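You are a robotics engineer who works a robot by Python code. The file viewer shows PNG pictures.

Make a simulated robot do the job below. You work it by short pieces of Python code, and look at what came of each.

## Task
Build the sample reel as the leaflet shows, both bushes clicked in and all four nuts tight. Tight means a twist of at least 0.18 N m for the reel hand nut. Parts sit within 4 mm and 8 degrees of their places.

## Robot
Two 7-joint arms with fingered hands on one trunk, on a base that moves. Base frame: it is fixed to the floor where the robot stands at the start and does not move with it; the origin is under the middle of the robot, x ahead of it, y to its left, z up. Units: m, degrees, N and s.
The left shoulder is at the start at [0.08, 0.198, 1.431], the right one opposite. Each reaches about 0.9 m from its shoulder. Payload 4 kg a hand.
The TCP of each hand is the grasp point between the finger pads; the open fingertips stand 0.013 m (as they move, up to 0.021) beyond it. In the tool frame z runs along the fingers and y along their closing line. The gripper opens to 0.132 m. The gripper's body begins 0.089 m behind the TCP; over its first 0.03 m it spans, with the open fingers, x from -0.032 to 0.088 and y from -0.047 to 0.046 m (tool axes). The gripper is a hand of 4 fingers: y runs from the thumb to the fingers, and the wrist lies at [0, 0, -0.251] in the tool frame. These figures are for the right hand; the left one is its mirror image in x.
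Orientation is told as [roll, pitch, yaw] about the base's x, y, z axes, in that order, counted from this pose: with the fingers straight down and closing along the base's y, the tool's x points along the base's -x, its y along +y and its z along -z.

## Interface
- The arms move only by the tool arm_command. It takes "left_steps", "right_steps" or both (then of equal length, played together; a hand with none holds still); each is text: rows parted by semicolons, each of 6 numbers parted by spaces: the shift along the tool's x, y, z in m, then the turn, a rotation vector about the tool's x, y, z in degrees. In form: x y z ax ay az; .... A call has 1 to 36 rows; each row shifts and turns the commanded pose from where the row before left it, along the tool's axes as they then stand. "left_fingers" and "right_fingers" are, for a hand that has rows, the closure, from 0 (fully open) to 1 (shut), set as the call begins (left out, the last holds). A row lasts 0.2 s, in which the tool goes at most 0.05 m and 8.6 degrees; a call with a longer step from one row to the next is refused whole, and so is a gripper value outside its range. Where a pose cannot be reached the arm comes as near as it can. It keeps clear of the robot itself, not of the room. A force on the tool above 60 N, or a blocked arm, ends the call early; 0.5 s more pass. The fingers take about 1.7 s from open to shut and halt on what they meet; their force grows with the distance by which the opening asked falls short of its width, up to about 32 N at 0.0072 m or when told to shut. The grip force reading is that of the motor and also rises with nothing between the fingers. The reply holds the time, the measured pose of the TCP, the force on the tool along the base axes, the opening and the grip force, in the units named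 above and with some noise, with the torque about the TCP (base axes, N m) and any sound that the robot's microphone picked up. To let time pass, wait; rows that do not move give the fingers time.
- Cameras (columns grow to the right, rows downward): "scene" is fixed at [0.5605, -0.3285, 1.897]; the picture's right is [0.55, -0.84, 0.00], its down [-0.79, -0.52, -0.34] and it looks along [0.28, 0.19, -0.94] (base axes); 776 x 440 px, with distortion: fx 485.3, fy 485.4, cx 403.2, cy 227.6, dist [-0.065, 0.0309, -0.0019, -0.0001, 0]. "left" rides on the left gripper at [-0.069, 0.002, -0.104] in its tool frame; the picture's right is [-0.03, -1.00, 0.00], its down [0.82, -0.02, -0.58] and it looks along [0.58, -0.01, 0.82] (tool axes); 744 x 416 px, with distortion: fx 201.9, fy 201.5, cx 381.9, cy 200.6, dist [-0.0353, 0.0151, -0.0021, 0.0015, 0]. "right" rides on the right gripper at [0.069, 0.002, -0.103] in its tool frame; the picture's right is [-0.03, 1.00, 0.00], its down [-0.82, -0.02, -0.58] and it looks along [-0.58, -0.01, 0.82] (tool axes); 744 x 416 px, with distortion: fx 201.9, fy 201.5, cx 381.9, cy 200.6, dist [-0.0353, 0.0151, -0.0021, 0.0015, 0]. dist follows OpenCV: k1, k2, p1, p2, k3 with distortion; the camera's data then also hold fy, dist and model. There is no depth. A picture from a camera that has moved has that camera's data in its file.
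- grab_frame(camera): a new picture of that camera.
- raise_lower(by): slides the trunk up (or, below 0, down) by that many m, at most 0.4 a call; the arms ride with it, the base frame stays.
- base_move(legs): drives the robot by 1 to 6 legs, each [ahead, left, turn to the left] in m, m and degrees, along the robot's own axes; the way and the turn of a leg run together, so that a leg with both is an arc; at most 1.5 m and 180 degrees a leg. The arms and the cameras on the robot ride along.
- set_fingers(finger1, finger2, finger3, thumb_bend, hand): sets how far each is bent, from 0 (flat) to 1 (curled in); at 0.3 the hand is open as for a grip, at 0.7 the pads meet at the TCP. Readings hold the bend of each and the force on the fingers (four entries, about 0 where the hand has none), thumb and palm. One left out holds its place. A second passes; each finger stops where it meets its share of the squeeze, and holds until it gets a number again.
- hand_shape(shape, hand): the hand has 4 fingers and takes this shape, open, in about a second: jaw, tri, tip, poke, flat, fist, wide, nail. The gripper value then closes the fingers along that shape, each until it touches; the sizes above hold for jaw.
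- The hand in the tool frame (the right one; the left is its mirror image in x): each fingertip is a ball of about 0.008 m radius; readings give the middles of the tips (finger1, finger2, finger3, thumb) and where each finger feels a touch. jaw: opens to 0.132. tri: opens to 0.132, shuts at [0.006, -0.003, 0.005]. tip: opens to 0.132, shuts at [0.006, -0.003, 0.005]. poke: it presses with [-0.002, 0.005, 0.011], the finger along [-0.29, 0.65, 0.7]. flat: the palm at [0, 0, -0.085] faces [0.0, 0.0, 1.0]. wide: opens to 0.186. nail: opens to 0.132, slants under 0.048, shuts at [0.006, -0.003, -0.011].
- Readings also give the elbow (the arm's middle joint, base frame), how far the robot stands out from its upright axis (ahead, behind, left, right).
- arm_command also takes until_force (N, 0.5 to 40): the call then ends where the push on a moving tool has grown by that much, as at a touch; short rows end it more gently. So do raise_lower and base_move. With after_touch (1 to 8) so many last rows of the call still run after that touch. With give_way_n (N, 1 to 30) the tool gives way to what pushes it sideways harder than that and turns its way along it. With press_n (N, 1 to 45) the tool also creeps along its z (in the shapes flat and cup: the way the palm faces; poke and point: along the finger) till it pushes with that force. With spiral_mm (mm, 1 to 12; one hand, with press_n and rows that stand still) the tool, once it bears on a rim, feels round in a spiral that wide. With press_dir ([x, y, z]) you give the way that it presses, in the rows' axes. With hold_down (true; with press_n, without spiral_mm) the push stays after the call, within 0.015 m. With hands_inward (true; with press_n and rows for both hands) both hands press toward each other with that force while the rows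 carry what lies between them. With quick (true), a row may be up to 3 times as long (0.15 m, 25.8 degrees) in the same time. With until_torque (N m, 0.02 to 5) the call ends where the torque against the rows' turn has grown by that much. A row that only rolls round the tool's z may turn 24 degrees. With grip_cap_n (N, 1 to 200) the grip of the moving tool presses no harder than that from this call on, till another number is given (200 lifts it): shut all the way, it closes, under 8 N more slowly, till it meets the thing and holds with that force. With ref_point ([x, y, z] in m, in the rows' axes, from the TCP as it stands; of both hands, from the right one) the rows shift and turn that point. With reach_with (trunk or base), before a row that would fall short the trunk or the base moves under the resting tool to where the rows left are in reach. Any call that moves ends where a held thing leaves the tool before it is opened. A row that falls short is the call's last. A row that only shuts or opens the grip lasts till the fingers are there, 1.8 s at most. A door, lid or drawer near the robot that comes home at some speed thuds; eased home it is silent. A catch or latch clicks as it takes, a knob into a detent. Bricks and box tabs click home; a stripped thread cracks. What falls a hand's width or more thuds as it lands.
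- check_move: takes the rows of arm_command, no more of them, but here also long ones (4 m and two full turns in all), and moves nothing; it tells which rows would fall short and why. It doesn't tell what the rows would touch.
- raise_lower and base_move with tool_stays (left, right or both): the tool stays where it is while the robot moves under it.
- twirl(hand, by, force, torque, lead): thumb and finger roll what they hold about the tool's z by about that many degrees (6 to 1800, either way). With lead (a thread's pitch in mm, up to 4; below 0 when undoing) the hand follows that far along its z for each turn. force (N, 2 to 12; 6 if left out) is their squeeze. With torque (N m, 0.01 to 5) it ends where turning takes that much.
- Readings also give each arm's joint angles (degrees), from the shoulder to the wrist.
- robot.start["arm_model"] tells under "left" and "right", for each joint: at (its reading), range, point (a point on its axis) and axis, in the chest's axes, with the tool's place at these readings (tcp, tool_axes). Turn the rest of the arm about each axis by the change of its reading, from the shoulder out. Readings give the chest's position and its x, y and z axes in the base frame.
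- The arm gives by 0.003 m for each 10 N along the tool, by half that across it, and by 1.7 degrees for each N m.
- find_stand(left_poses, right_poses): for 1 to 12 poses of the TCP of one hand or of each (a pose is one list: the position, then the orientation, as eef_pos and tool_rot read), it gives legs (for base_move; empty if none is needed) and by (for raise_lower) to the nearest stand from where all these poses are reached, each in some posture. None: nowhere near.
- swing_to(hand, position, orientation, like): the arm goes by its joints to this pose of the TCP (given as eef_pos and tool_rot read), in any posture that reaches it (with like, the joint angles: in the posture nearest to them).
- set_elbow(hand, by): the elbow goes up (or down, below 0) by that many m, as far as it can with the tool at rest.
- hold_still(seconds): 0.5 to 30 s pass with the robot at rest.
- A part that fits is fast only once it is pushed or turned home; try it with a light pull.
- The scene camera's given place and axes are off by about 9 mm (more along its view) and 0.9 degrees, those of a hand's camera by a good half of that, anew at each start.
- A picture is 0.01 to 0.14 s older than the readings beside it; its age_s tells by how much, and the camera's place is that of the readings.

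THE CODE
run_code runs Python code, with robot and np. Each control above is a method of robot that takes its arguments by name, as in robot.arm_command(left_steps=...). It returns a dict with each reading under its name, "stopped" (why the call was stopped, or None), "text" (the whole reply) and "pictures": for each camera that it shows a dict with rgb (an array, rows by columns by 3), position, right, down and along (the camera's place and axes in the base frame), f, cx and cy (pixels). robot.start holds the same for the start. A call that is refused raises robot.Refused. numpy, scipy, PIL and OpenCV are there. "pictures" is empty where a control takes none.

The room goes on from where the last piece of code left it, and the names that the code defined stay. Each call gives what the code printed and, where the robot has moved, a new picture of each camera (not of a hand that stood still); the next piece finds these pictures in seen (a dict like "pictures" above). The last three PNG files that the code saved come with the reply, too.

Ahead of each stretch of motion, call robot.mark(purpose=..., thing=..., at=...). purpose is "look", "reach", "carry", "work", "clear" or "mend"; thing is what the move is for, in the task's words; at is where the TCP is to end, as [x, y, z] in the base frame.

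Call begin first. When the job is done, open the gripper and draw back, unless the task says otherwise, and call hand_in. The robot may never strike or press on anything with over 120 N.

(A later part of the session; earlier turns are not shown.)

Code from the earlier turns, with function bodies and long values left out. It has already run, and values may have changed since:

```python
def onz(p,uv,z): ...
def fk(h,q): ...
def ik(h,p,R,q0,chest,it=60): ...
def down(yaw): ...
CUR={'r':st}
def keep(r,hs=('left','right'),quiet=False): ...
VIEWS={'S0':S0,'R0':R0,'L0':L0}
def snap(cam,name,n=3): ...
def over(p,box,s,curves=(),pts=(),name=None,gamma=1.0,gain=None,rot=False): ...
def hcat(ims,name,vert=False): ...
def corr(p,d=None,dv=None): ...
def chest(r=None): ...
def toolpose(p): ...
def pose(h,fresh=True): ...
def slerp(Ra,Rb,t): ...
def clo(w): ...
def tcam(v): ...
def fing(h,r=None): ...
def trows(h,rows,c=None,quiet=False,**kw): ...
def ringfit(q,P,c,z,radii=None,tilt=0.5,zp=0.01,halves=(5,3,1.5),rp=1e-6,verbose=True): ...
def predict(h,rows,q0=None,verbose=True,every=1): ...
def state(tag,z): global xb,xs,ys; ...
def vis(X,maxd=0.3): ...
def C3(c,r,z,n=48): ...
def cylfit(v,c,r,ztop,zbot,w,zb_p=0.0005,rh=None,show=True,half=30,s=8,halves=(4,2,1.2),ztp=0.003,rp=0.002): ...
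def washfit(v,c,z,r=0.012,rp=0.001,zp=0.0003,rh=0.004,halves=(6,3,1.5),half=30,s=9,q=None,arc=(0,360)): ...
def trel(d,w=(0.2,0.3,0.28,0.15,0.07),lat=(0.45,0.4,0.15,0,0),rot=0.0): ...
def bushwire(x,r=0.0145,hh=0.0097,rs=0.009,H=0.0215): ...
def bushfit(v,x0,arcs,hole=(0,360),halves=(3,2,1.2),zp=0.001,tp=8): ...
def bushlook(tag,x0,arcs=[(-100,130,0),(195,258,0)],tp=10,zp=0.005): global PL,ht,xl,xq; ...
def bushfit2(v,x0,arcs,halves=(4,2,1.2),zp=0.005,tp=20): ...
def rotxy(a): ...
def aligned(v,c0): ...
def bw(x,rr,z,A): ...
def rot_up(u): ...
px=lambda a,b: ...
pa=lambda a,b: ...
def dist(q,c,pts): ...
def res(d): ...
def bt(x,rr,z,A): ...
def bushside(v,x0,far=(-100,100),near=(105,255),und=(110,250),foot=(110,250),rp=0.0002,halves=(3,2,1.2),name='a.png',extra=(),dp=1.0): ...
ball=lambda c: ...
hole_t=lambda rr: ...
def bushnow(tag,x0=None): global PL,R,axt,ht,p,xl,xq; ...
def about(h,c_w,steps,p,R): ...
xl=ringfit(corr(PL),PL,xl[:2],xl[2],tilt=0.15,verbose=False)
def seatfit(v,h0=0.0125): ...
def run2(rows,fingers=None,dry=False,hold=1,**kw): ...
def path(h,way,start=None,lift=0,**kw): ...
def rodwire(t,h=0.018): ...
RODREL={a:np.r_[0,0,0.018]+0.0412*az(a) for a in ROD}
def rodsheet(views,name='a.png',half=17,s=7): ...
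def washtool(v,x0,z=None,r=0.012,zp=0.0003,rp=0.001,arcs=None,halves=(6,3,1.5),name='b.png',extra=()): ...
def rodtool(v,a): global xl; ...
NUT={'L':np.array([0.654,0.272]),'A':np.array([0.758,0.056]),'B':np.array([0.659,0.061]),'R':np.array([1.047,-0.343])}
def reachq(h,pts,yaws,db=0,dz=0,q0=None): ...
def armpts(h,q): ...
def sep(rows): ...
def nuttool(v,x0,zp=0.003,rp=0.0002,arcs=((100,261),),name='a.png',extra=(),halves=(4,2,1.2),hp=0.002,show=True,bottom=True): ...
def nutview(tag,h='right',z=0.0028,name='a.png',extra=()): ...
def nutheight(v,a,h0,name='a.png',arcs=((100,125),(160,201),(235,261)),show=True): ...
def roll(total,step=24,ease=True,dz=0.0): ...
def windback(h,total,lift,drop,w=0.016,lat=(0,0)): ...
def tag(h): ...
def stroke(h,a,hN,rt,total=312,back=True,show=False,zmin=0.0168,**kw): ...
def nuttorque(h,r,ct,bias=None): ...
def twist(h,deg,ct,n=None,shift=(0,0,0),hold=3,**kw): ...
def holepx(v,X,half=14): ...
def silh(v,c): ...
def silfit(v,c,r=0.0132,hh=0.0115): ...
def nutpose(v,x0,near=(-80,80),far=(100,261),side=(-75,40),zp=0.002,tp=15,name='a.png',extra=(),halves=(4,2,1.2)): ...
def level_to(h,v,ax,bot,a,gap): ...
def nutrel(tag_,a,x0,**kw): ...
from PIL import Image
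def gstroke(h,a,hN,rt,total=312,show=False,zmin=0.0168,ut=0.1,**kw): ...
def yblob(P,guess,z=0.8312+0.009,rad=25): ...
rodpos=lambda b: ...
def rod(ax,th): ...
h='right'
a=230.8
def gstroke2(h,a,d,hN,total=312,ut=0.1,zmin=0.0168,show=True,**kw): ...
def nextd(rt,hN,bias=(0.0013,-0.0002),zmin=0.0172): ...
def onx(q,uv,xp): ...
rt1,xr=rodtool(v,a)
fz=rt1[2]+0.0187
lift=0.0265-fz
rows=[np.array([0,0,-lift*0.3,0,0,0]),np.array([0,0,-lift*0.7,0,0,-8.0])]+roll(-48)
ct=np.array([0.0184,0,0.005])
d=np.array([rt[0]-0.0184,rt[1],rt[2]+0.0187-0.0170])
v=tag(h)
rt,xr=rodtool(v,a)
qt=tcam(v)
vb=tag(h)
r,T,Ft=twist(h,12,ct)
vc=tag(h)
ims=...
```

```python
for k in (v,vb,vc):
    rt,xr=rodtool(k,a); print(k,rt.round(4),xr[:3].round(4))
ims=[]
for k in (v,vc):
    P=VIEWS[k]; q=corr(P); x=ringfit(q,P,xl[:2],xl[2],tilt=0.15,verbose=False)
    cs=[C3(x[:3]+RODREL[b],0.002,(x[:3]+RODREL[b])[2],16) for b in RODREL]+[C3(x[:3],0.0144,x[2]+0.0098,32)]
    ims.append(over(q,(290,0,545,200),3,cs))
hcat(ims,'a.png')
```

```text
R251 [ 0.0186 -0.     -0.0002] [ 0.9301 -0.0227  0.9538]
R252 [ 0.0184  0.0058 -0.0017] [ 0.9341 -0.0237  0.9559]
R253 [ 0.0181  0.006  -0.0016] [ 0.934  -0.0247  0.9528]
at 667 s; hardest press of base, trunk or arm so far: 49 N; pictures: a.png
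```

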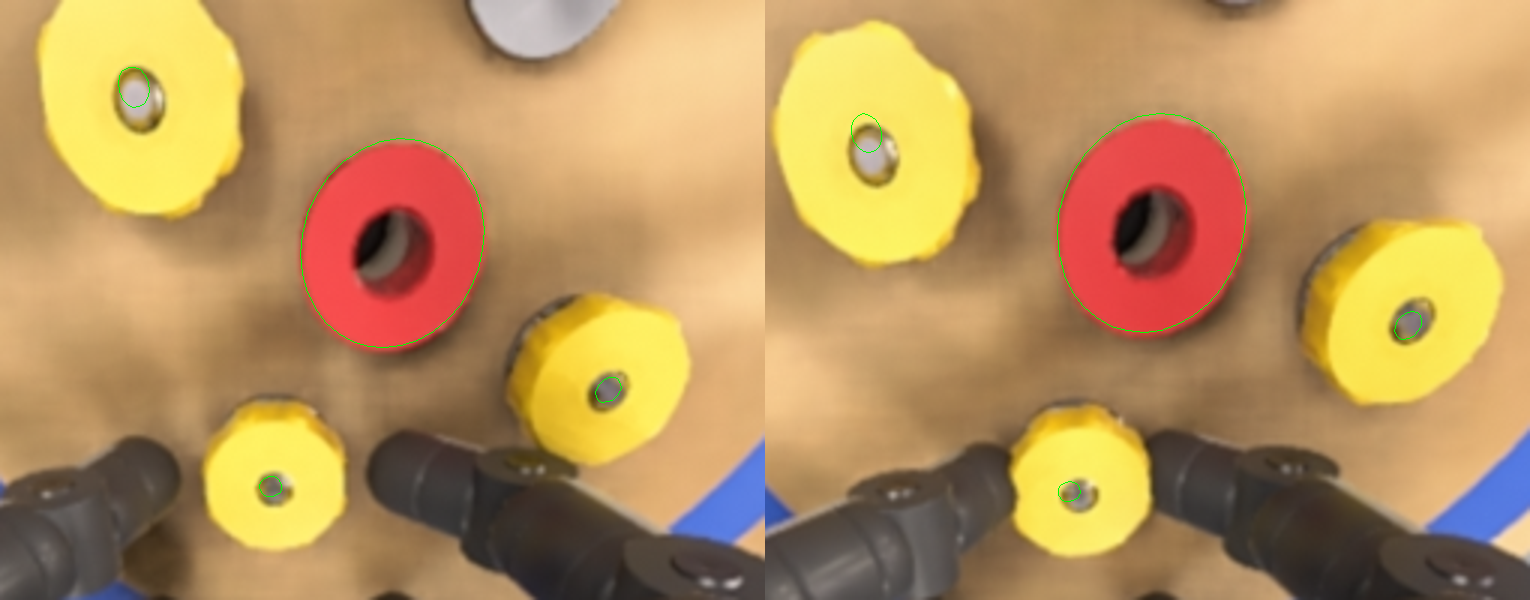

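```python
ct=np.array([0.018,0.0068,0.005])
r,T,Ft=twist(h,12,ct,shift=(0,-0.0007,0)); print(r[h+'_moment'])
vd=tag(h); snap(h,vd,3); rt,xr=rodtool(vd,a); print(rt.round(4),xr[:3].round(4))
ims=[Image.fromarray(VIEWS[k]['rgb'].astype(np.uint8)).crop((345,120,435,195)).resize((630,525),Image.BICUBIC) for k in (vc,vd)]
hcat(ims,'a.png')
```

```text
t 668.4 yaw -124.8 torque 0.254 Ftool [ 0.1 -2.5  0. ] ff [18.7, 0.0, 0.0, 0.0, 21.6] tips [[18.2, 25.9, 5.8], [-18.2, 24.7, 5.2], [-17.8, -25.6, 5.2], [17.5, -9.4, 2.7]] None None
[-0.07, -0.13, 0.3]
[ 0.0176  0.0072 -0.0017] [ 0.9335 -0.0243  0.9543]
at 668 s; hardest press of base, trunk or arm so far: 49 N; pictures: scene, right, a.png
```

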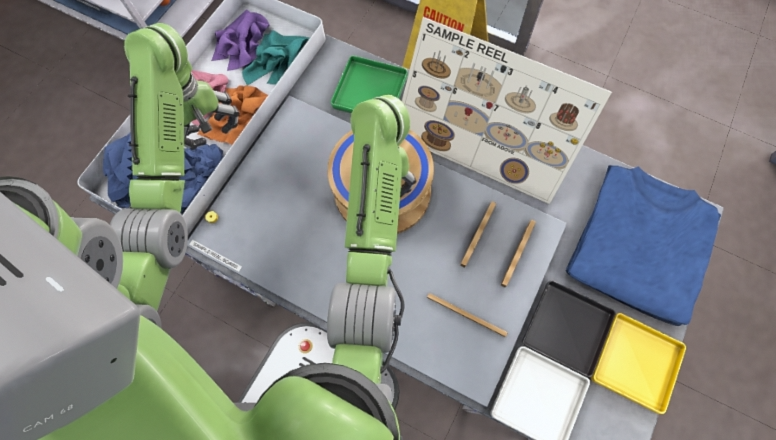

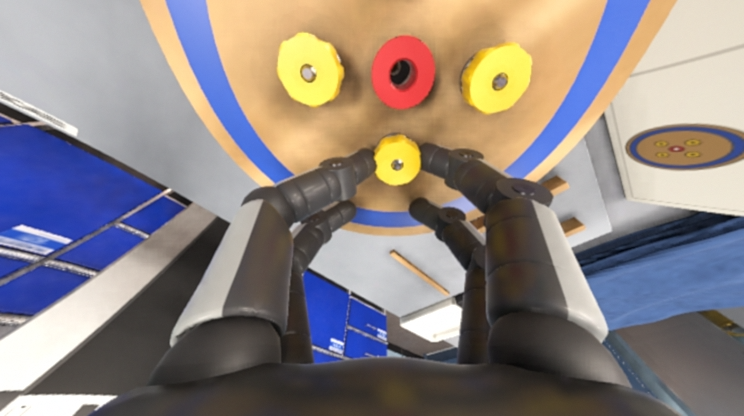

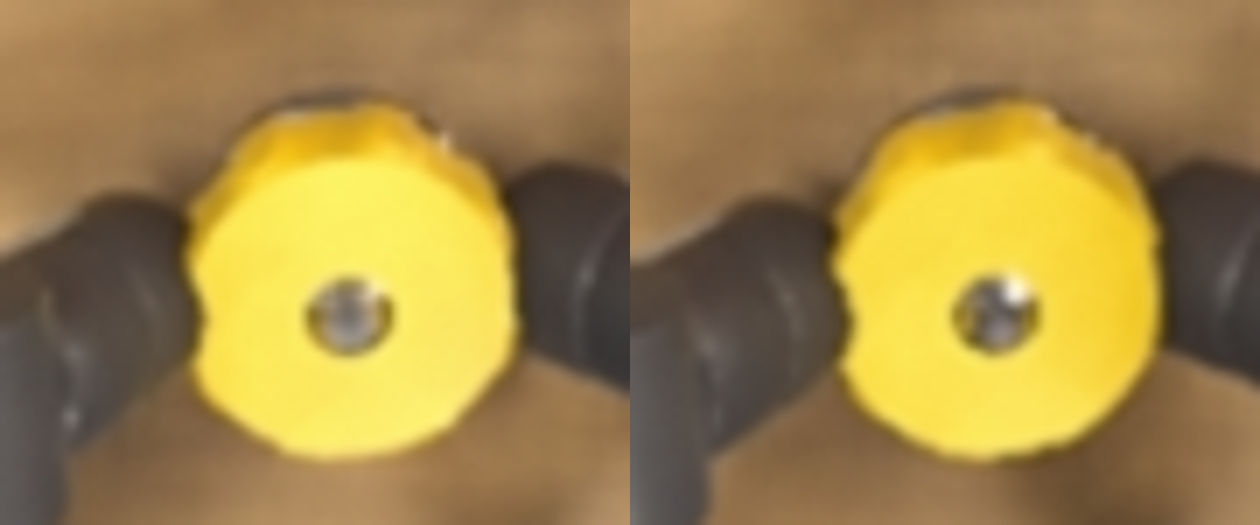

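```python
Ts=[T]
for i in range(2):
    r=keep(robot.hold_still(seconds=0.5),quiet=True); Ts.append(nuttorque(h,r,ct)[0])
print(np.round(Ts,3),np.mean(Ts),r[h+'_mean force'],r[h+'_moment'])
```

```text
[0.254 0.271 0.265] 0.263511451106679 [-2.28, 1.25, 0.13] [-0.07, -0.09, 0.31]
at 669 s; hardest press of base, trunk or arm so far: 49 N; pictures: scene
```

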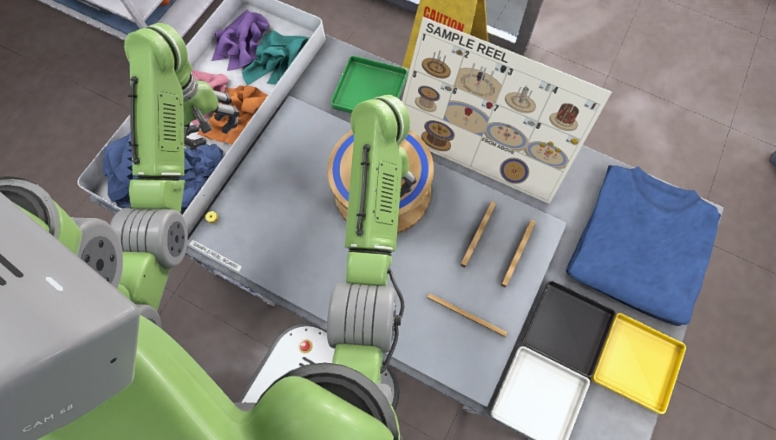

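```python
RC=np.array([0.9337,-0.0243])
vl=tag('left'); P=snap('left',vl,5); q=corr(P); print(yblob(P,NUT['L']))
L=lambda y,z:np.array([[x_,y,z] for x_ in np.linspace(0.6,0.95,15)])
over(q,(330,0,660,200),4,[C3(NUT['L'],0.0127,0.8457,24),L(0.297,0.9),L(0.297,0.8312),L(0.285,0.8312)],name='a.png')
def reachq2(h,pts,yaws,db=0,dl=0,dz=0,q0=None):
    cp,cR=chest(); cp0=cp.copy(); cp=cp+cR@[db,dl,0]+[0,0,dz]; q=np.array(CUR['r'][h+'_joint angles'] if q0 is None else q0,float); p0,R0,_,_=fk(h,q); p0=cp+cR@p0; R0=cR@R0; out=[]
    for p1,y in zip(pts,yaws):
        R1=down(y); w=9
        for t in np.linspace(0,1,14)[1:]:
            q,e=ik(h,p0+(p1-p0)*t,slerp(R0,R1,t),q,(cp,cR)); P=fk(h,q)[2]; w=min(w,P[2][0])
        p0,R0=p1,R1; out.append((np.round(q).astype(int).tolist(),'j3x min %.3f'%w,'dist %.3f'%np.linalg.norm(P[5][:2]-P[0][:2]),'err %.4f'%e))
    return out
for db,dl in ((0,0),(-0.02,-0.04),(-0.015,-0.07),(-0.03,-0.07),(-0.02,-0.10)):
    print(db,dl)
    for o in reachq2('left',[np.r_[0.656,0.25,0.93],np.r_[0.654,0.254,0.85],np.r_[0.70,0.22,0.93],np.r_[0.85,0.1,1.01],np.r_[0.96,0.008,0.972]],[275,275,275,280,290],db,dl): print('   ',o)
```

```text
(array([0.6521, 0.2719, 0.8402]), (np.float64(2.286058469600283), np.float64(489.04761904761904), np.float64(31.428571428571427), 63))
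0 0
    ([31, -51, 68, 98, 117, 151, 87], 'j3x min -0.035', 'dist 0.244', 'err 0.0000')
    ([32, -42, 47, 100, 131, 133, 99], 'j3x min -0.033', 'dist 0.245', 'err 0.0001')
    ([20, -45, 67, 94, 115, 154, 95], 'j3x min -0.034', 'dist 0.267', 'err 0.0000')
    ([-6, -22, 86, 53, 107, 163, 118], 'j3x min -0.034', 'dist 0.392', 'err 0.0000')
    ([-16, 19, 41, 53, 118, 150, 149], 'j3x min 0.025', 'dist 0.511', 'err 0.0000')
-0.02 -0.04
    ([36, -45, 70, 88, 118, 150, 82], 'j3x min -0.017', 'dist 0.282', 'err 0.0000')
    ([37, -36, 51, 90, 131, 133, 95], 'j3x min -0.016', 'dist 0.284', 'err 0.0001')
    ([26, -39, 69, 85, 116, 152, 90], 'j3x min -0.017', 'dist 0.301', 'err 0.0000')
    ([0, -16, 82, 52, 107, 163, 112], 'j3x min -0.017', 'dist 0.409', 'err 0.0000')
    ([-11, 22, 37, 54, 119, 149, 145], 'j3x min 0.041', 'dist 0.521', 'err 0.0000')
-0.015 -0.07
    ([41, -42, 72, 84, 119, 149, 78], 'j3x min -0.008', 'dist 0.297', 'err 0.0000')
    ([42, -34, 53, 86, 132, 132, 90], 'j3x min -0.005', 'dist 0.299', 'err 0.0001')
    ([31, -38, 70, 82, 117, 151, 86], 'j3x min -0.010', 'dist 0.310', 'err 0.0000')
    ([4, -17, 83, 52, 107, 163, 108], 'j3x min -0.011', 'dist 0.405', 'err 0.0000')
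    ([-8, 19, 40, 55, 117, 151, 141], 'j3x min 0.036', 'dist 0.511', 'err 0.0000')
-0.03 -0.07
    ([39, -39, 71, 81, 118, 150, 79], 'j3x min -0.004', 'dist 0.308', 'err 0.0000')
    ([40, -31, 52, 84, 132, 132, 92], 'j3x min -0.003', 'dist 0.310', 'err 0.0001')
    ([30, -34, 69, 80, 117, 151, 87], 'j3x min -0.004', 'dist 0.323', 'err 0.0000')
    ([4, -12, 79, 51, 107, 163, 108], 'j3x min -0.005', 'dist 0.420', 'err 0.0000')
    ([-8, 24, 35, 54, 119, 149, 142], 'j3x min 0.051', 'dist 0.526', 'err 0.0000')
-0.02 -0.1
    ([44, -37, 72, 78, 120, 148, 75], 'j3x min 0.002', 'dist 0.321', 'err 0.0000')
    ([45, -30, 54, 80, 132, 131, 87], 'j3x min 0.008', 'dist 0.323', 'err 0.0001')
    ([35, -33, 70, 77, 118, 150, 83], 'j3x min 0.003', 'dist 0.331', 'err 0.0000')
    ([8, -14, 81, 51, 107, 163, 104], 'j3x min 0.001', 'dist 0.414', 'err 0.0000')
    ([-5, 20, 39, 55, 117, 151, 137], 'j3x min 0.044', 'dist 0.513', 'err 0.0000')
at 669 s; hardest press of base, trunk or arm so far: 49 N; pictures: a.png
```

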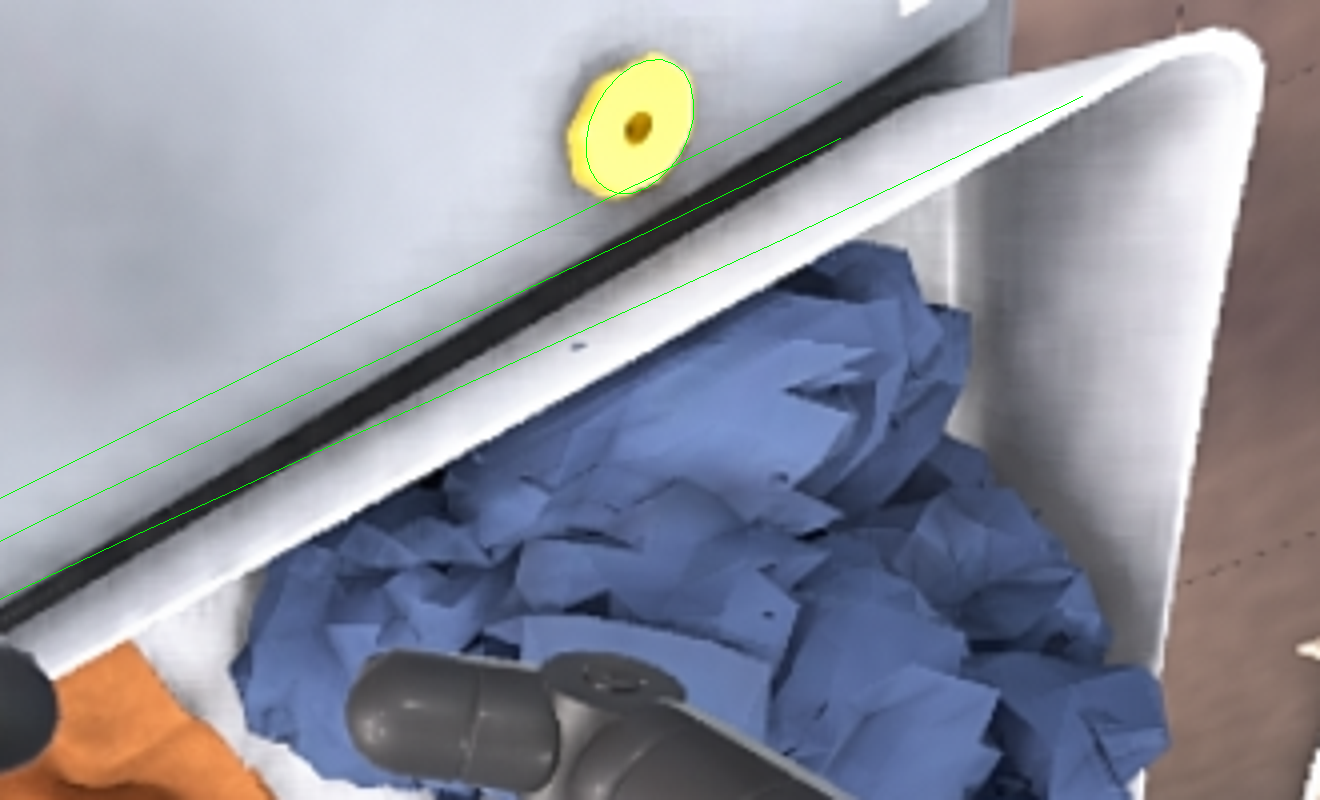

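```python
P=snap('scene','Sx',5); 
try: q=corr(P)
except Exception as e: print('no corr',e); q=P
b=np.array([0.3947,-0.0962]); 
cs=[C3(b,0.28,0.25,60),C3(b+[-0.016,-0.102],0.28,0.25,60)]
over(q,(180,240,600,440),3,cs,name='a.png',gamma=0.7)
for uv in ((470,410),(460,405),(300,330),(245,395)): print(uv,onz(q,uv,0.0).round(3),onz(q,uv,0.25).round(3),onz(q,uv,0.7).round(3))
print([k for k in VIEWS][:30])
Image.fromarray(np.hstack([robot.start['pictures'][c]['rgb'][:416,:744] for c in ('scene','right')]).astype(np.uint8)).save('b.png')
```

```text
(470, 410) [ 0.668 -0.554  0.   ] [ 0.654 -0.524  0.25 ] [ 0.629 -0.471  0.7  ]
(460, 405) [ 0.663 -0.514  0.   ] [ 0.649 -0.489  0.25 ] [ 0.626 -0.445  0.7  ]
(300, 330) [0.559 0.149 0.   ] [0.559 0.086 0.25 ] [ 0.56  -0.027  0.7  ]
(245, 395) [0.25  0.175 0.   ] [0.291 0.109 0.25 ] [ 0.365 -0.01   0.7  ]
['S0', 'R0', 'L0', 'L1', 'R1', 'L2', 'R2', 'R3', 'R4', 'R5', 'Sx', 'R6', 'R7', 'L3', 'R8', 'R9', 'R10', 'R11', 'R12', 'R13', 'R14', 'R15', 'R16', 'R17', 'R18', 'R19', 'R20', 'L4', 'L5', 'R21']
at 669 s; hardest press of base, trunk or arm so far: 49 N; pictures: a.png, b.png
```

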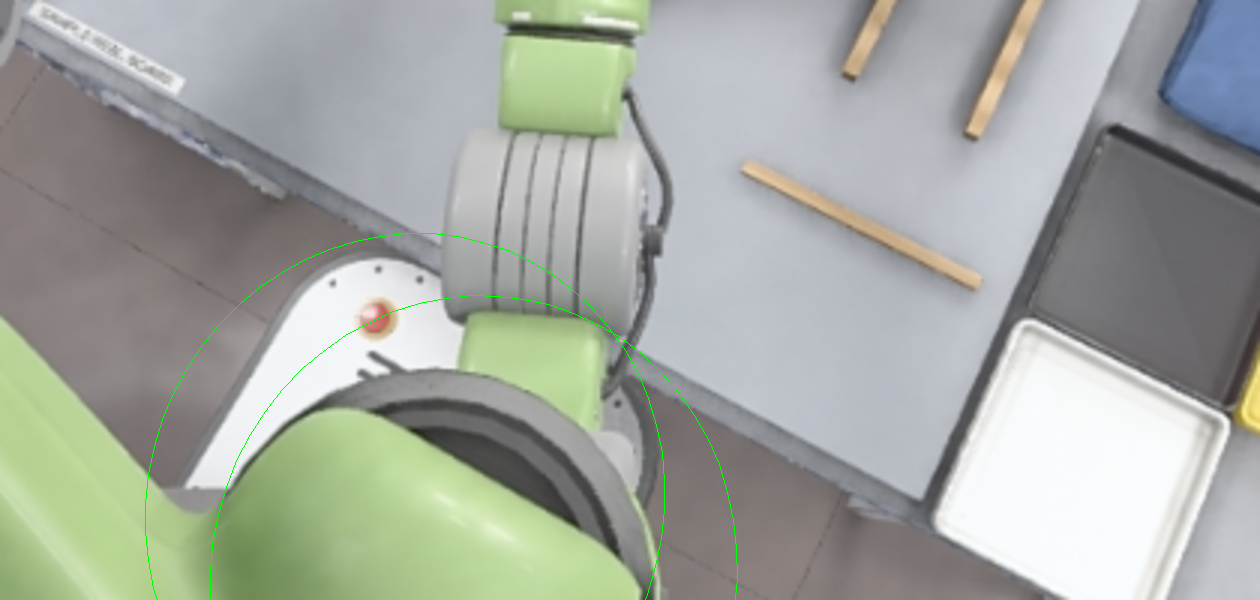

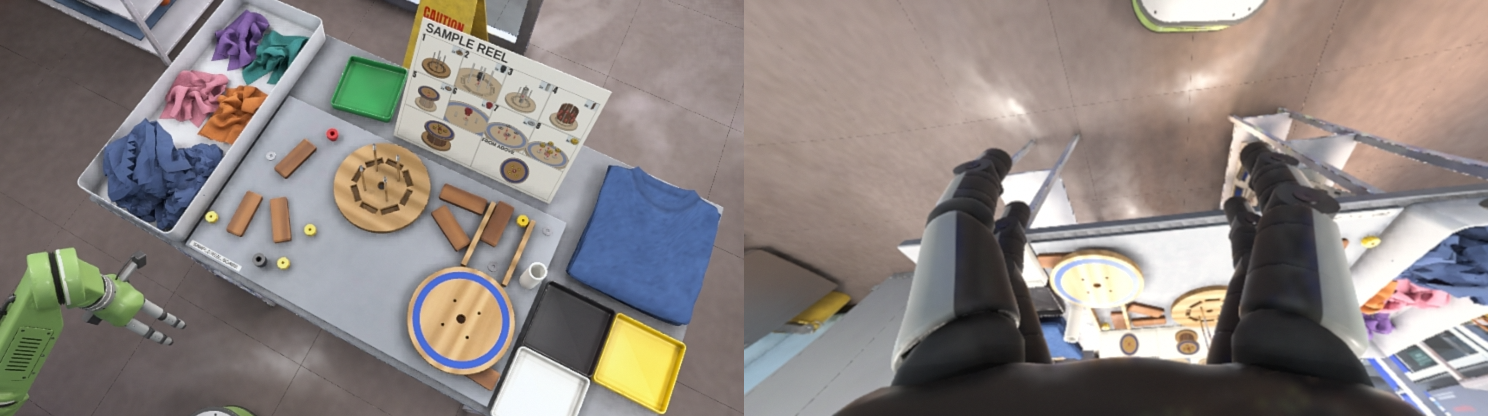

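```python
robot.mark(purpose='clear',thing='hand nut',at=[0.87,-0.22,1.02])
pR,RR=pose('right')
wayR=[(pR+[0,0,0.045],RR),(np.r_[0.87,-0.22,1.02],RR)]
rows=[np.zeros(6)]*2+path('right',wayR,blend=0.03)
print(len(rows),predict('right',rows,verbose=False)); print(np.round(np.cumsum(rows,0)[:,:3],3))
r=run2({'right':rows},fingers={'right':clo(0.048)}); print(r['stopped'])
```

```text
10 (array([0.005, 0.174, 0.385]), array([  -4.9283,  -25.9825,   94.    ,   48.5566,   70.986 , -160.3354,  115.6682]))
[[ 0.     0.     0.   ]
 [ 0.     0.     0.   ]
 [-0.    -0.    -0.012]
 [-0.003  0.001 -0.035]
 [-0.031  0.016 -0.046]
 [-0.063  0.032 -0.046]
 [-0.095  0.048 -0.047]
 [-0.118  0.06  -0.047]
 [-0.133  0.068 -0.048]
 [-0.139  0.071 -0.048]]
t=672.8 stopped: None
  R [0.8706, -0.2207, 1.0189] [-0.2, -0.1, -125.3] F [-0.3, 0.2, -0.1] M [0.02, 0.03, 0.01] w 0.0472 g 0.0 q [-4.9, -27.6, 96.4, 47.1, 67.6, -156.7, 112.8] chest z 1.3458
  * hardest press of base, trunk or arm so far : 49 N
  * stops so far : 1
None
at 673 s; hardest press of base, trunk or arm so far: 49 N; pictures: scene, right
```

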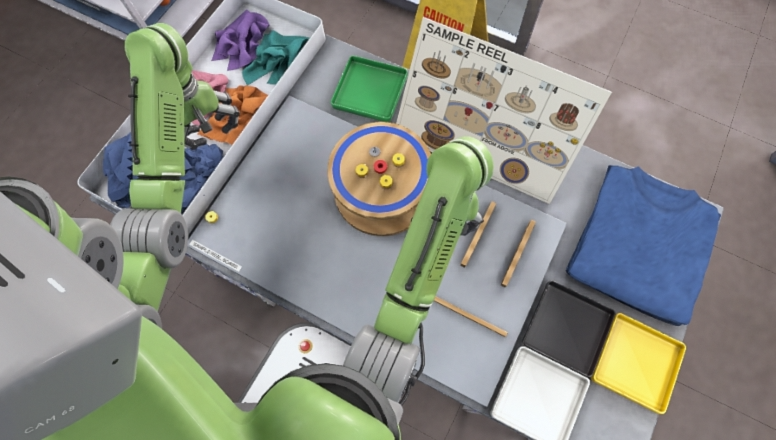

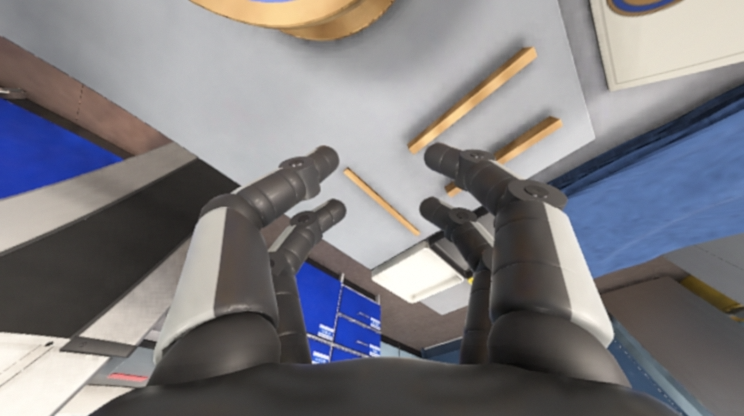

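```python
robot.mark(purpose='reach',thing='hand nut',at=[0.654,0.254,0.85])
r=keep(robot.base_move(legs=[[-0.025,-0.10,0]])); print(r['robot x, y, heading']); assert not r['stopped']
r=keep(robot.hand_shape(shape='jaw',hand='left'),hs=('left',)); fing('left')
vl2=tag('left'); P=snap('left',vl2,5); q=corr(P); print(yblob(P,NUT['L'],rad=40))
Image.fromarray(P['rgb'].astype(np.uint8)).resize((1488,832),Image.BICUBIC).save('a.png')
```

```text
t=674.6 stopped: None
  L [0.7739, 0.2074, 1.0046] [0.0, 0.1, -115.0] F [0.3, -0.1, 0.3] M [0.04, 0.02, 0.03] w 0.0358 g 0.1 q [26.5, -24.4, 88.9, 51.6, 112.6, 156.5, 56.1] chest z 1.3453
  R [0.8515, -0.324, 1.0182] [-0.2, -0.1, -125.3] F [-0.8, 0.0, -0.6] M [0.01, -0.01, 0.0] w 0.0472 g 0.1 q [-4.9, -27.5, 96.4, 47.0, 67.7, -156.8, 113.0] chest z 1.3453
  * hardest press of base, trunk or arm so far : 49 N
  * stops so far : 1
[0.3786, -0.198, 4.9]
t=675.5 stopped: None
  L [0.7721, 0.2095, 1.0023] [0.1, -0.2, -115.0] F [0.7, -0.1, 0.1] M [0.0, 0.0, 0.0] w 0.1281 g 0.1 q [26.5, -24.5, 88.9, 51.6, 112.6, 156.5, 56.1] chest z 1.3456
  * hardest press of base, trunk or arm so far : 49 N
  * stops so far : 1
  tips [[-0.0181, 0.0726, 0.0051], [0.0174, 0.0738, 0.0052], [0.0177, -0.0741, 0.0045], [-0.0192, -0.0738, 0.0062]] bend [0.3, 0.3, 0.3, 0.32] ff [0.1, 0.1, 0.1, 0.0, 0.0, 0.0]
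(array([0.6589, 0.2625, 0.8402]), (np.float64(7.237467985265355), np.float64(478.57971014492756), np.float64(126.30434782608695), 69))
at 676 s; hardest press of base, trunk or arm so far: 49 N; pictures: scene, right, left, a.png
```

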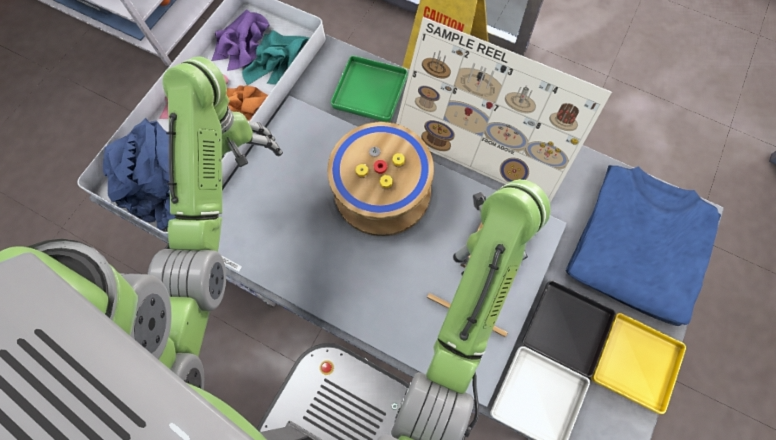

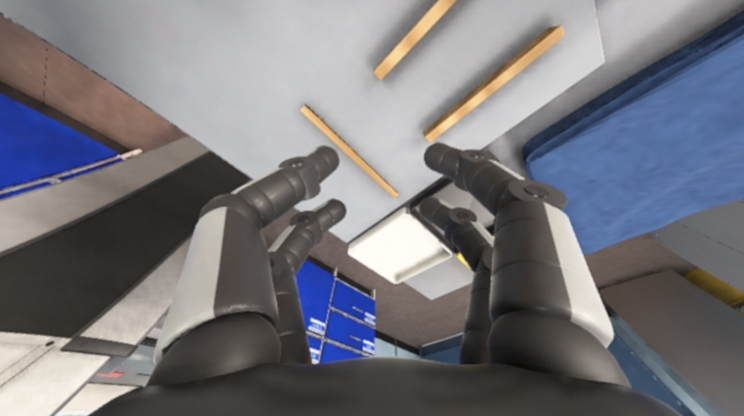

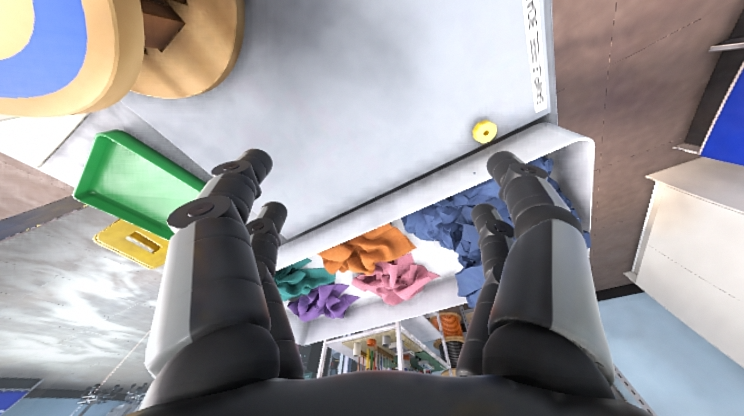

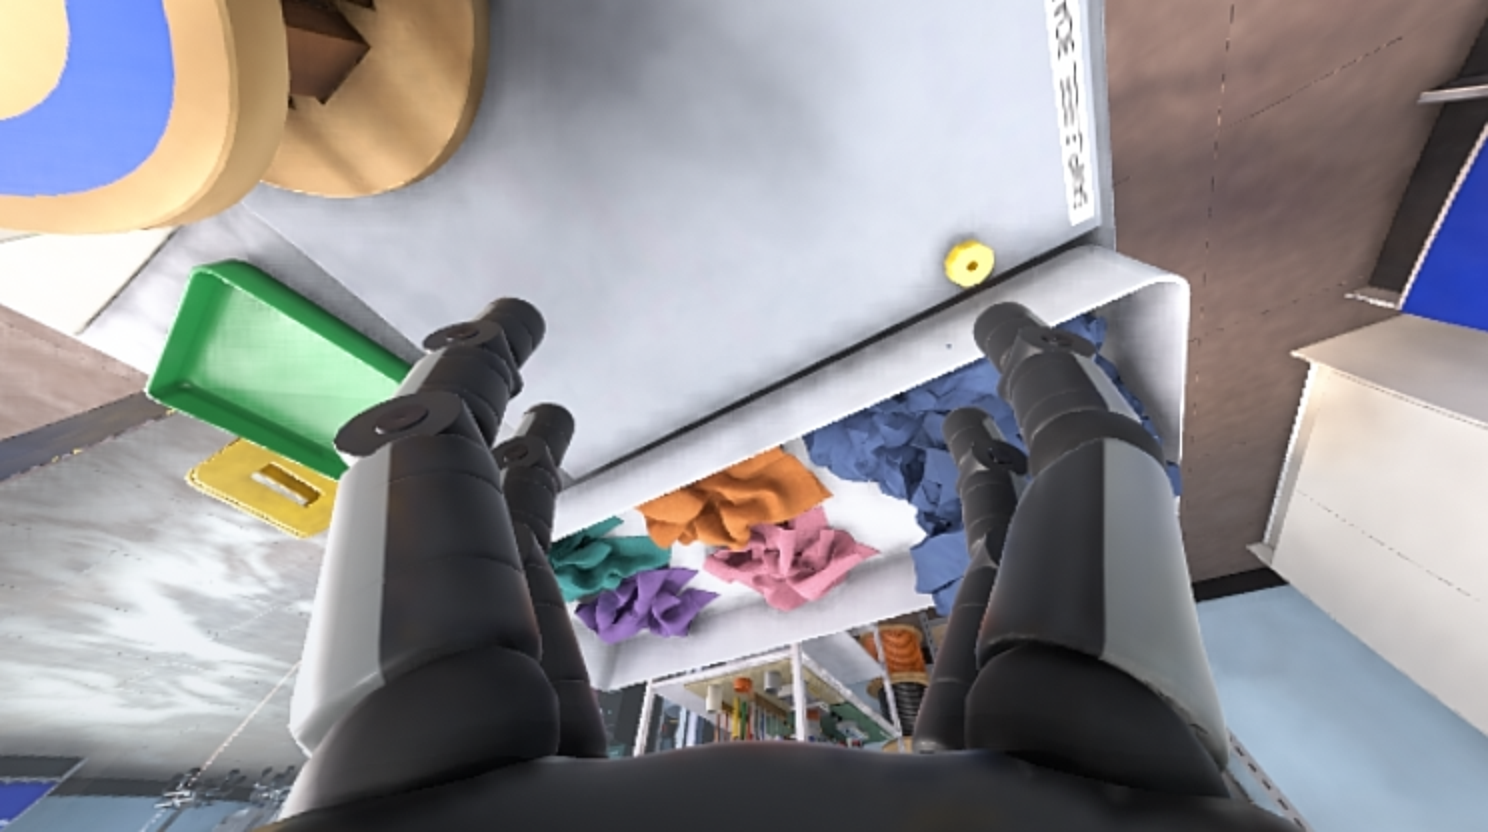

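```python
qa,qb=corr(VIEWS[vl]),corr(VIEWS[vl2])
A_=[(392.5,143),(441.25,117),(542.5,60.75)]; B_=[(320,252.5),(405,217.5),(487.5,181)]
for z in (0.88,0.89,0.90,0.91,0.92):
    out=[]
    for q_,U in ((qa,A_),(qb,B_)):
        X=np.array([onz(q_,u,z) for u in U]); k,c=np.polyfit(X[:,0],X[:,1],1); out+= [round(k*0.654+c,4),round(np.degrees(np.arctan(k)),1)]
    print(z,out)
print('nut',onz(qa,(489.5,31.75),0.8457).round(4),onz(qb,(486,133),0.8457).round(4))
# foot of the wall
for q_,U in ((qa,[(330+430/4,395/4),(330+850/4,140/4)]),(qb,[(700/2,428/2),(1040/2,262/2)])):
    for z in (0.815,0.825): 
        X=np.array([onz(q_,u,z) for u in U]); k,c=np.polyfit(X[:,0],X[:,1],1); print('foot',z,round(k*0.654+c,4))
over(qb,(420,90,610,220),6,[],name='a.png')
```

```text
0.88 [np.float64(0.3125), np.float64(5.7), np.float64(0.3184), np.float64(5.7)]
0.89 [np.float64(0.309), np.float64(5.7), np.float64(0.3102), np.float64(5.7)]
0.9 [np.float64(0.3056), np.float64(5.7), np.float64(0.3021), np.float64(5.7)]
0.91 [np.float64(0.3021), np.float64(5.7), np.float64(0.2939), np.float64(5.7)]
0.92 [np.float64(0.2987), np.float64(5.7), np.float64(0.2857), np.float64(5.7)]
nut [0.654  0.2718 0.8457] [0.6532 0.2725 0.8457]
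foot 0.815 0.3102
foot 0.825 0.3075
foot 0.815 0.311
foot 0.825 0.3049
at 676 s; hardest press of base, trunk or arm so far: 49 N; pictures: a.png
```

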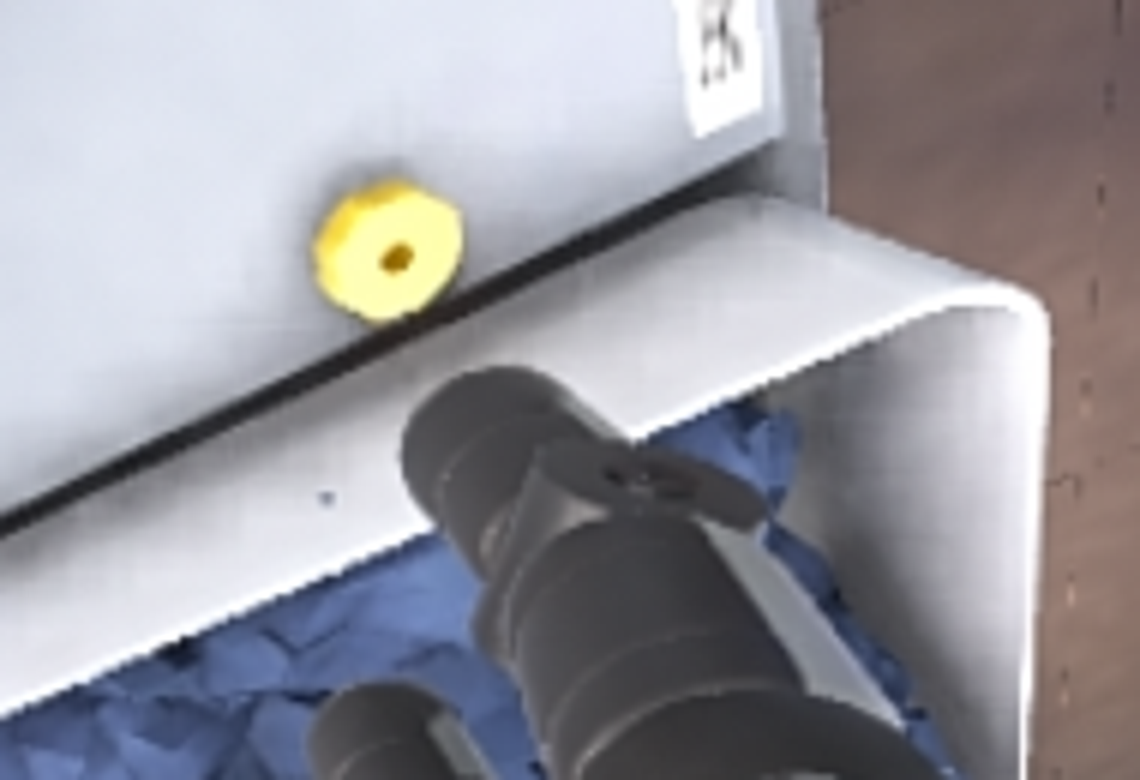

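```python
h='left'; NUT['L']=np.array([0.6536,0.2721])
robot.mark(purpose='reach',thing='hand nut',at=[0.6536,0.272,0.849])
way=[(np.r_[0.665,0.262,0.95],down(272)),(np.r_[NUT['L']+[0,-0.002],0.912],down(275.7))]
rows=path(h,way); print(len(rows),predict(h,rows,verbose=False),sep({h:rows}))
r=run2({h:rows},fingers={h:clo(0.036)},grip_cap_n=20); print(r['stopped'])
v=tag(h); P=snap(h,v,5); p,R=toolpose(P); x0=R.T@(np.r_[NUT['L'],0.8457]-p); print(p,x0)
x=nuttool(v,x0,zp=0.0007); print(x.round(4), p+R@x[:3])
```

```text
8 (array([0.006, 0.107, 0.339]), array([ 46.1486, -31.0826,  67.0896,  75.3183, 122.3656, 144.7037,  76.8737])) ('hand-hand, arm axes, hand-arm axis', array([0.342, 0.335, 0.421]))
t=677.8 stopped: None
  L [0.6557, 0.2702, 0.9131] [-0.1, 0.1, -84.6] F [0.3, -1.0, 0.6] M [-0.02, 0.0, 0.0] w 0.0376 g 0.1 q [45.9, -32.8, 70.6, 72.4, 124.3, 142.2, 78.8] chest z 1.3468
  * hardest press of base, trunk or arm so far : 49 N
  * stops so far : 1
None
[0.6547 0.2686 0.9123] [ 0.0036 -0.0006  0.0666]
fit [ 0.0021 -0.0008  0.0666  0.0132  0.0085  0.0031] n 113 med px 0.29
[ 0.0021 -0.0008  0.0666  0.0132  0.0085  0.0031] [0.6536 0.2706 0.8457]
at 678 s; hardest press of base, trunk or arm so far: 49 N; pictures: scene, left, a.png
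```

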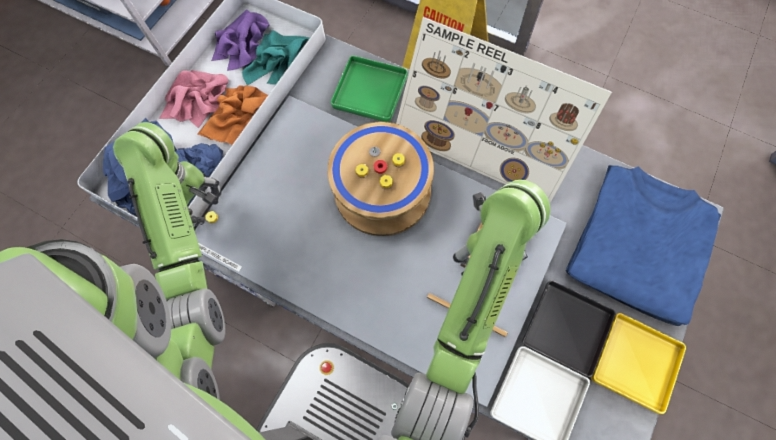

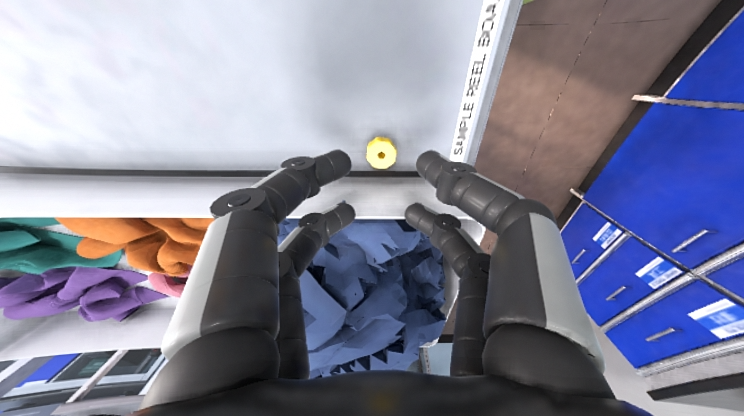

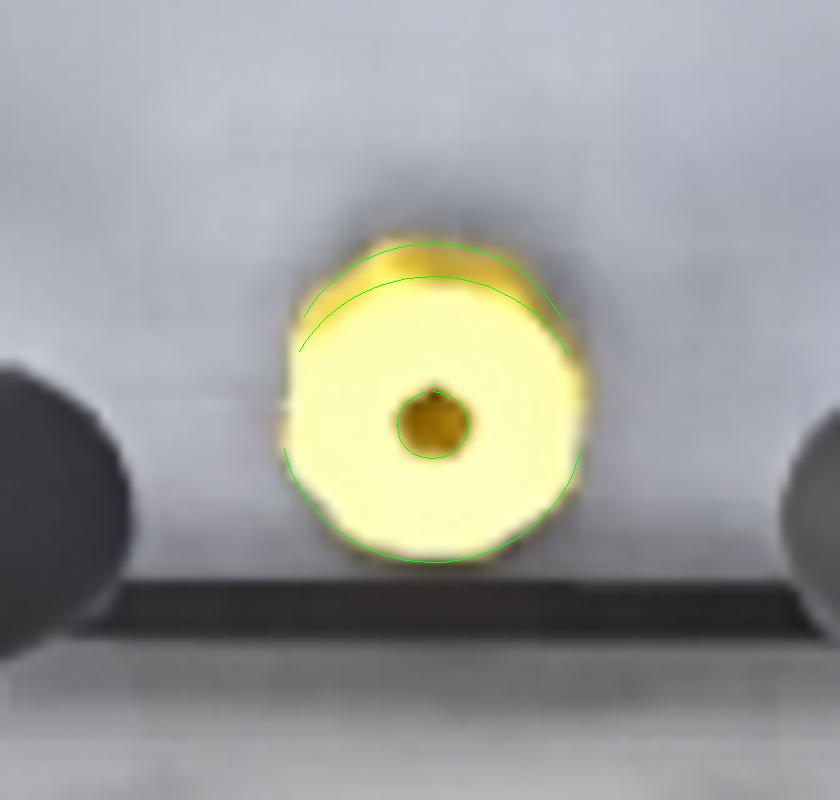

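```python
qt=tcam(v); rimx=onz(qt,(380,219),p[2]-0.8925); print('rim inner edge in tool',rimx.round(4),'after centring',rimx[0]-x[0])
assert rimx[0]-x[0]>0.033
d=np.array([x[0]-0.0005,x[1],x[2]-0.0050])
r=trows(h,trel(d,w=(0.15,0.25,0.25,0.2,0.1,0.05),lat=(0.3,0.3,0.2,0.2,0,0)),c=clo(0.022)); assert not r['stopped']
v=tag(h); snap(h,v,5); x=nuttool(v,np.array([0,0,0.004]),zp=0.001); print(x.round(4))
```

```text
rim inner edge in tool [ 0.0352 -0.0003  0.0198] after centring 0.033081096521090585
t=679.4 stopped: None
  L [0.6529, 0.2722, 0.8512] [-0.2, 0.1, -84.6] F [0.3, 0.5, 1.2] M [0.01, 0.0, 0.01] w 0.0229 g 0.0 q [46.5, -27.9, 57.0, 74.2, 133.2, 129.6, 87.1] chest z 1.3468
  * hardest press of base, trunk or arm so far : 49 N
  * stops so far : 1
  tips [[-0.0191, 0.0187, 0.0051], [0.019, 0.0188, 0.005], [0.0183, -0.0187, 0.0051], [-0.0185, -0.0189, 0.0058]] bend [0.63, 0.63, 0.64, 0.63] ff [0.1, 0.1, 0.1, 0.1, 0.0, 0.0]
fit [-0.0013  0.0011  0.0042  0.0126  0.0105  0.0032] n 113 med px 0.20
[-0.0013  0.0011  0.0042  0.0126  0.0105  0.0032]
at 679 s; hardest press of base, trunk or arm so far: 49 N; pictures: scene, left, a.png
```

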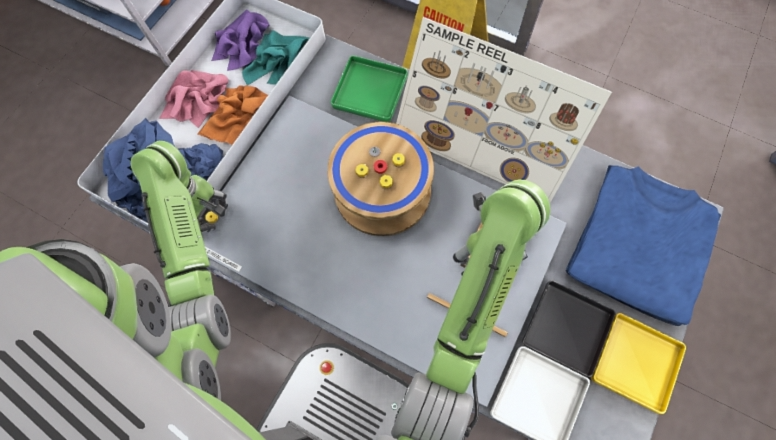

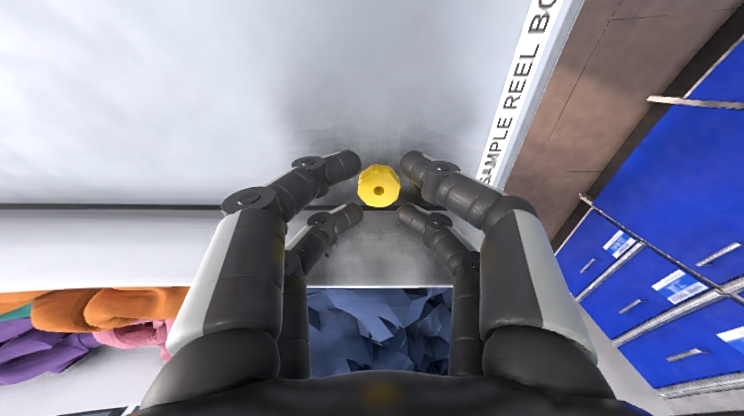

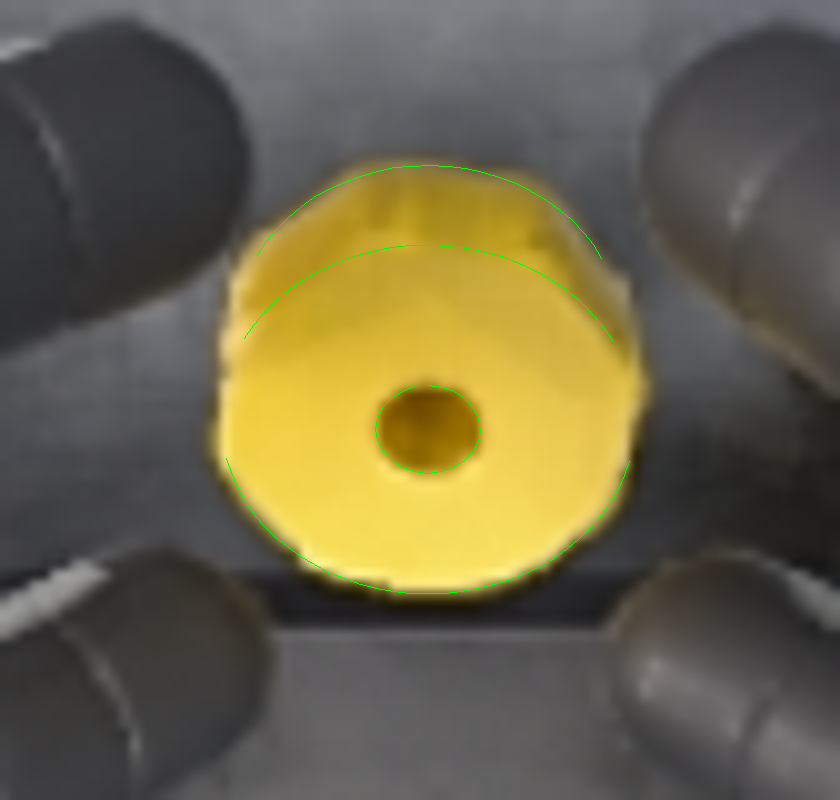

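```python
r=trows(h,[np.array([-0.0009,0.0009,0.0027,0,0,0]),np.zeros(6)]); assert not r['stopped']; fing(h)
assert all(t is None for t in r.get('left_touch',[None]))
r=keep(robot.set_fingers(finger1=0.72,finger2=0.72,finger3=0.72,thumb_bend=0.72,hand=h),hs=(h,)); fing(h)
v=tag(h); snap(h,v,5); qt=tcam(v)
hcat([over(qt,(340,150,420,230),8,c_,gamma=0.7) for c_ in ([C3([0,0],0.0127,0.001,36),C3([0,0],0.0032,0.001,36)],[])],'a.png')
```

```text
t=679.9 stopped: None
  L [0.6542, 0.2707, 0.8489] [-0.2, 0.0, -84.6] F [-0.9, 0.4, 0.7] M [-0.05, -0.04, 0.0] w 0.0229 g 0.0 q [46.3, -27.8, 56.5, 74.3, 133.6, 129.1, 87.6] chest z 1.3468
  * hardest press of base, trunk or arm so far : 49 N
  * stops so far : 1
  tips [[-0.0191, 0.0187, 0.0051], [0.019, 0.0188, 0.005], [0.0183, -0.0187, 0.0051], [-0.0185, -0.0189, 0.0058]] bend [0.63, 0.63, 0.64, 0.63] ff [0.1, 0.0, 0.0, 0.0, 0.1, 0.0]
t=681.2 stopped: None
  L [0.6542, 0.2709, 0.8491] [-0.1, 0.1, -84.6] F [0.1, -0.4, 0.4] M [-0.01, 0.0, 0.01] w 0.0 g 1.9 q [46.4, -27.8, 56.5, 74.3, 133.6, 129.0, 87.6] chest z 1.3468
  * left_mean force : [0.05, 0.01, 0.12]
  * left_touch : [None, None, None, [-0.0153, -0.0021, 0.0042]]
  * hardest press of base, trunk or arm so far : 49 N
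  * stops so far : 1
  tips [[-0.0183, 0.0061, 0.0043], [0.0178, 0.0057, 0.0035], [0.0187, -0.0069, 0.0038], [-0.0189, -0.0057, 0.0042]] bend [0.71, 0.71, 0.71, 0.7] ff [0.1, 0.0, 0.1, 0.0, 4.1, 0.0]
at 682 s; hardest press of base, trunk or arm so far: 49 N; pictures: scene, left, a.png
```

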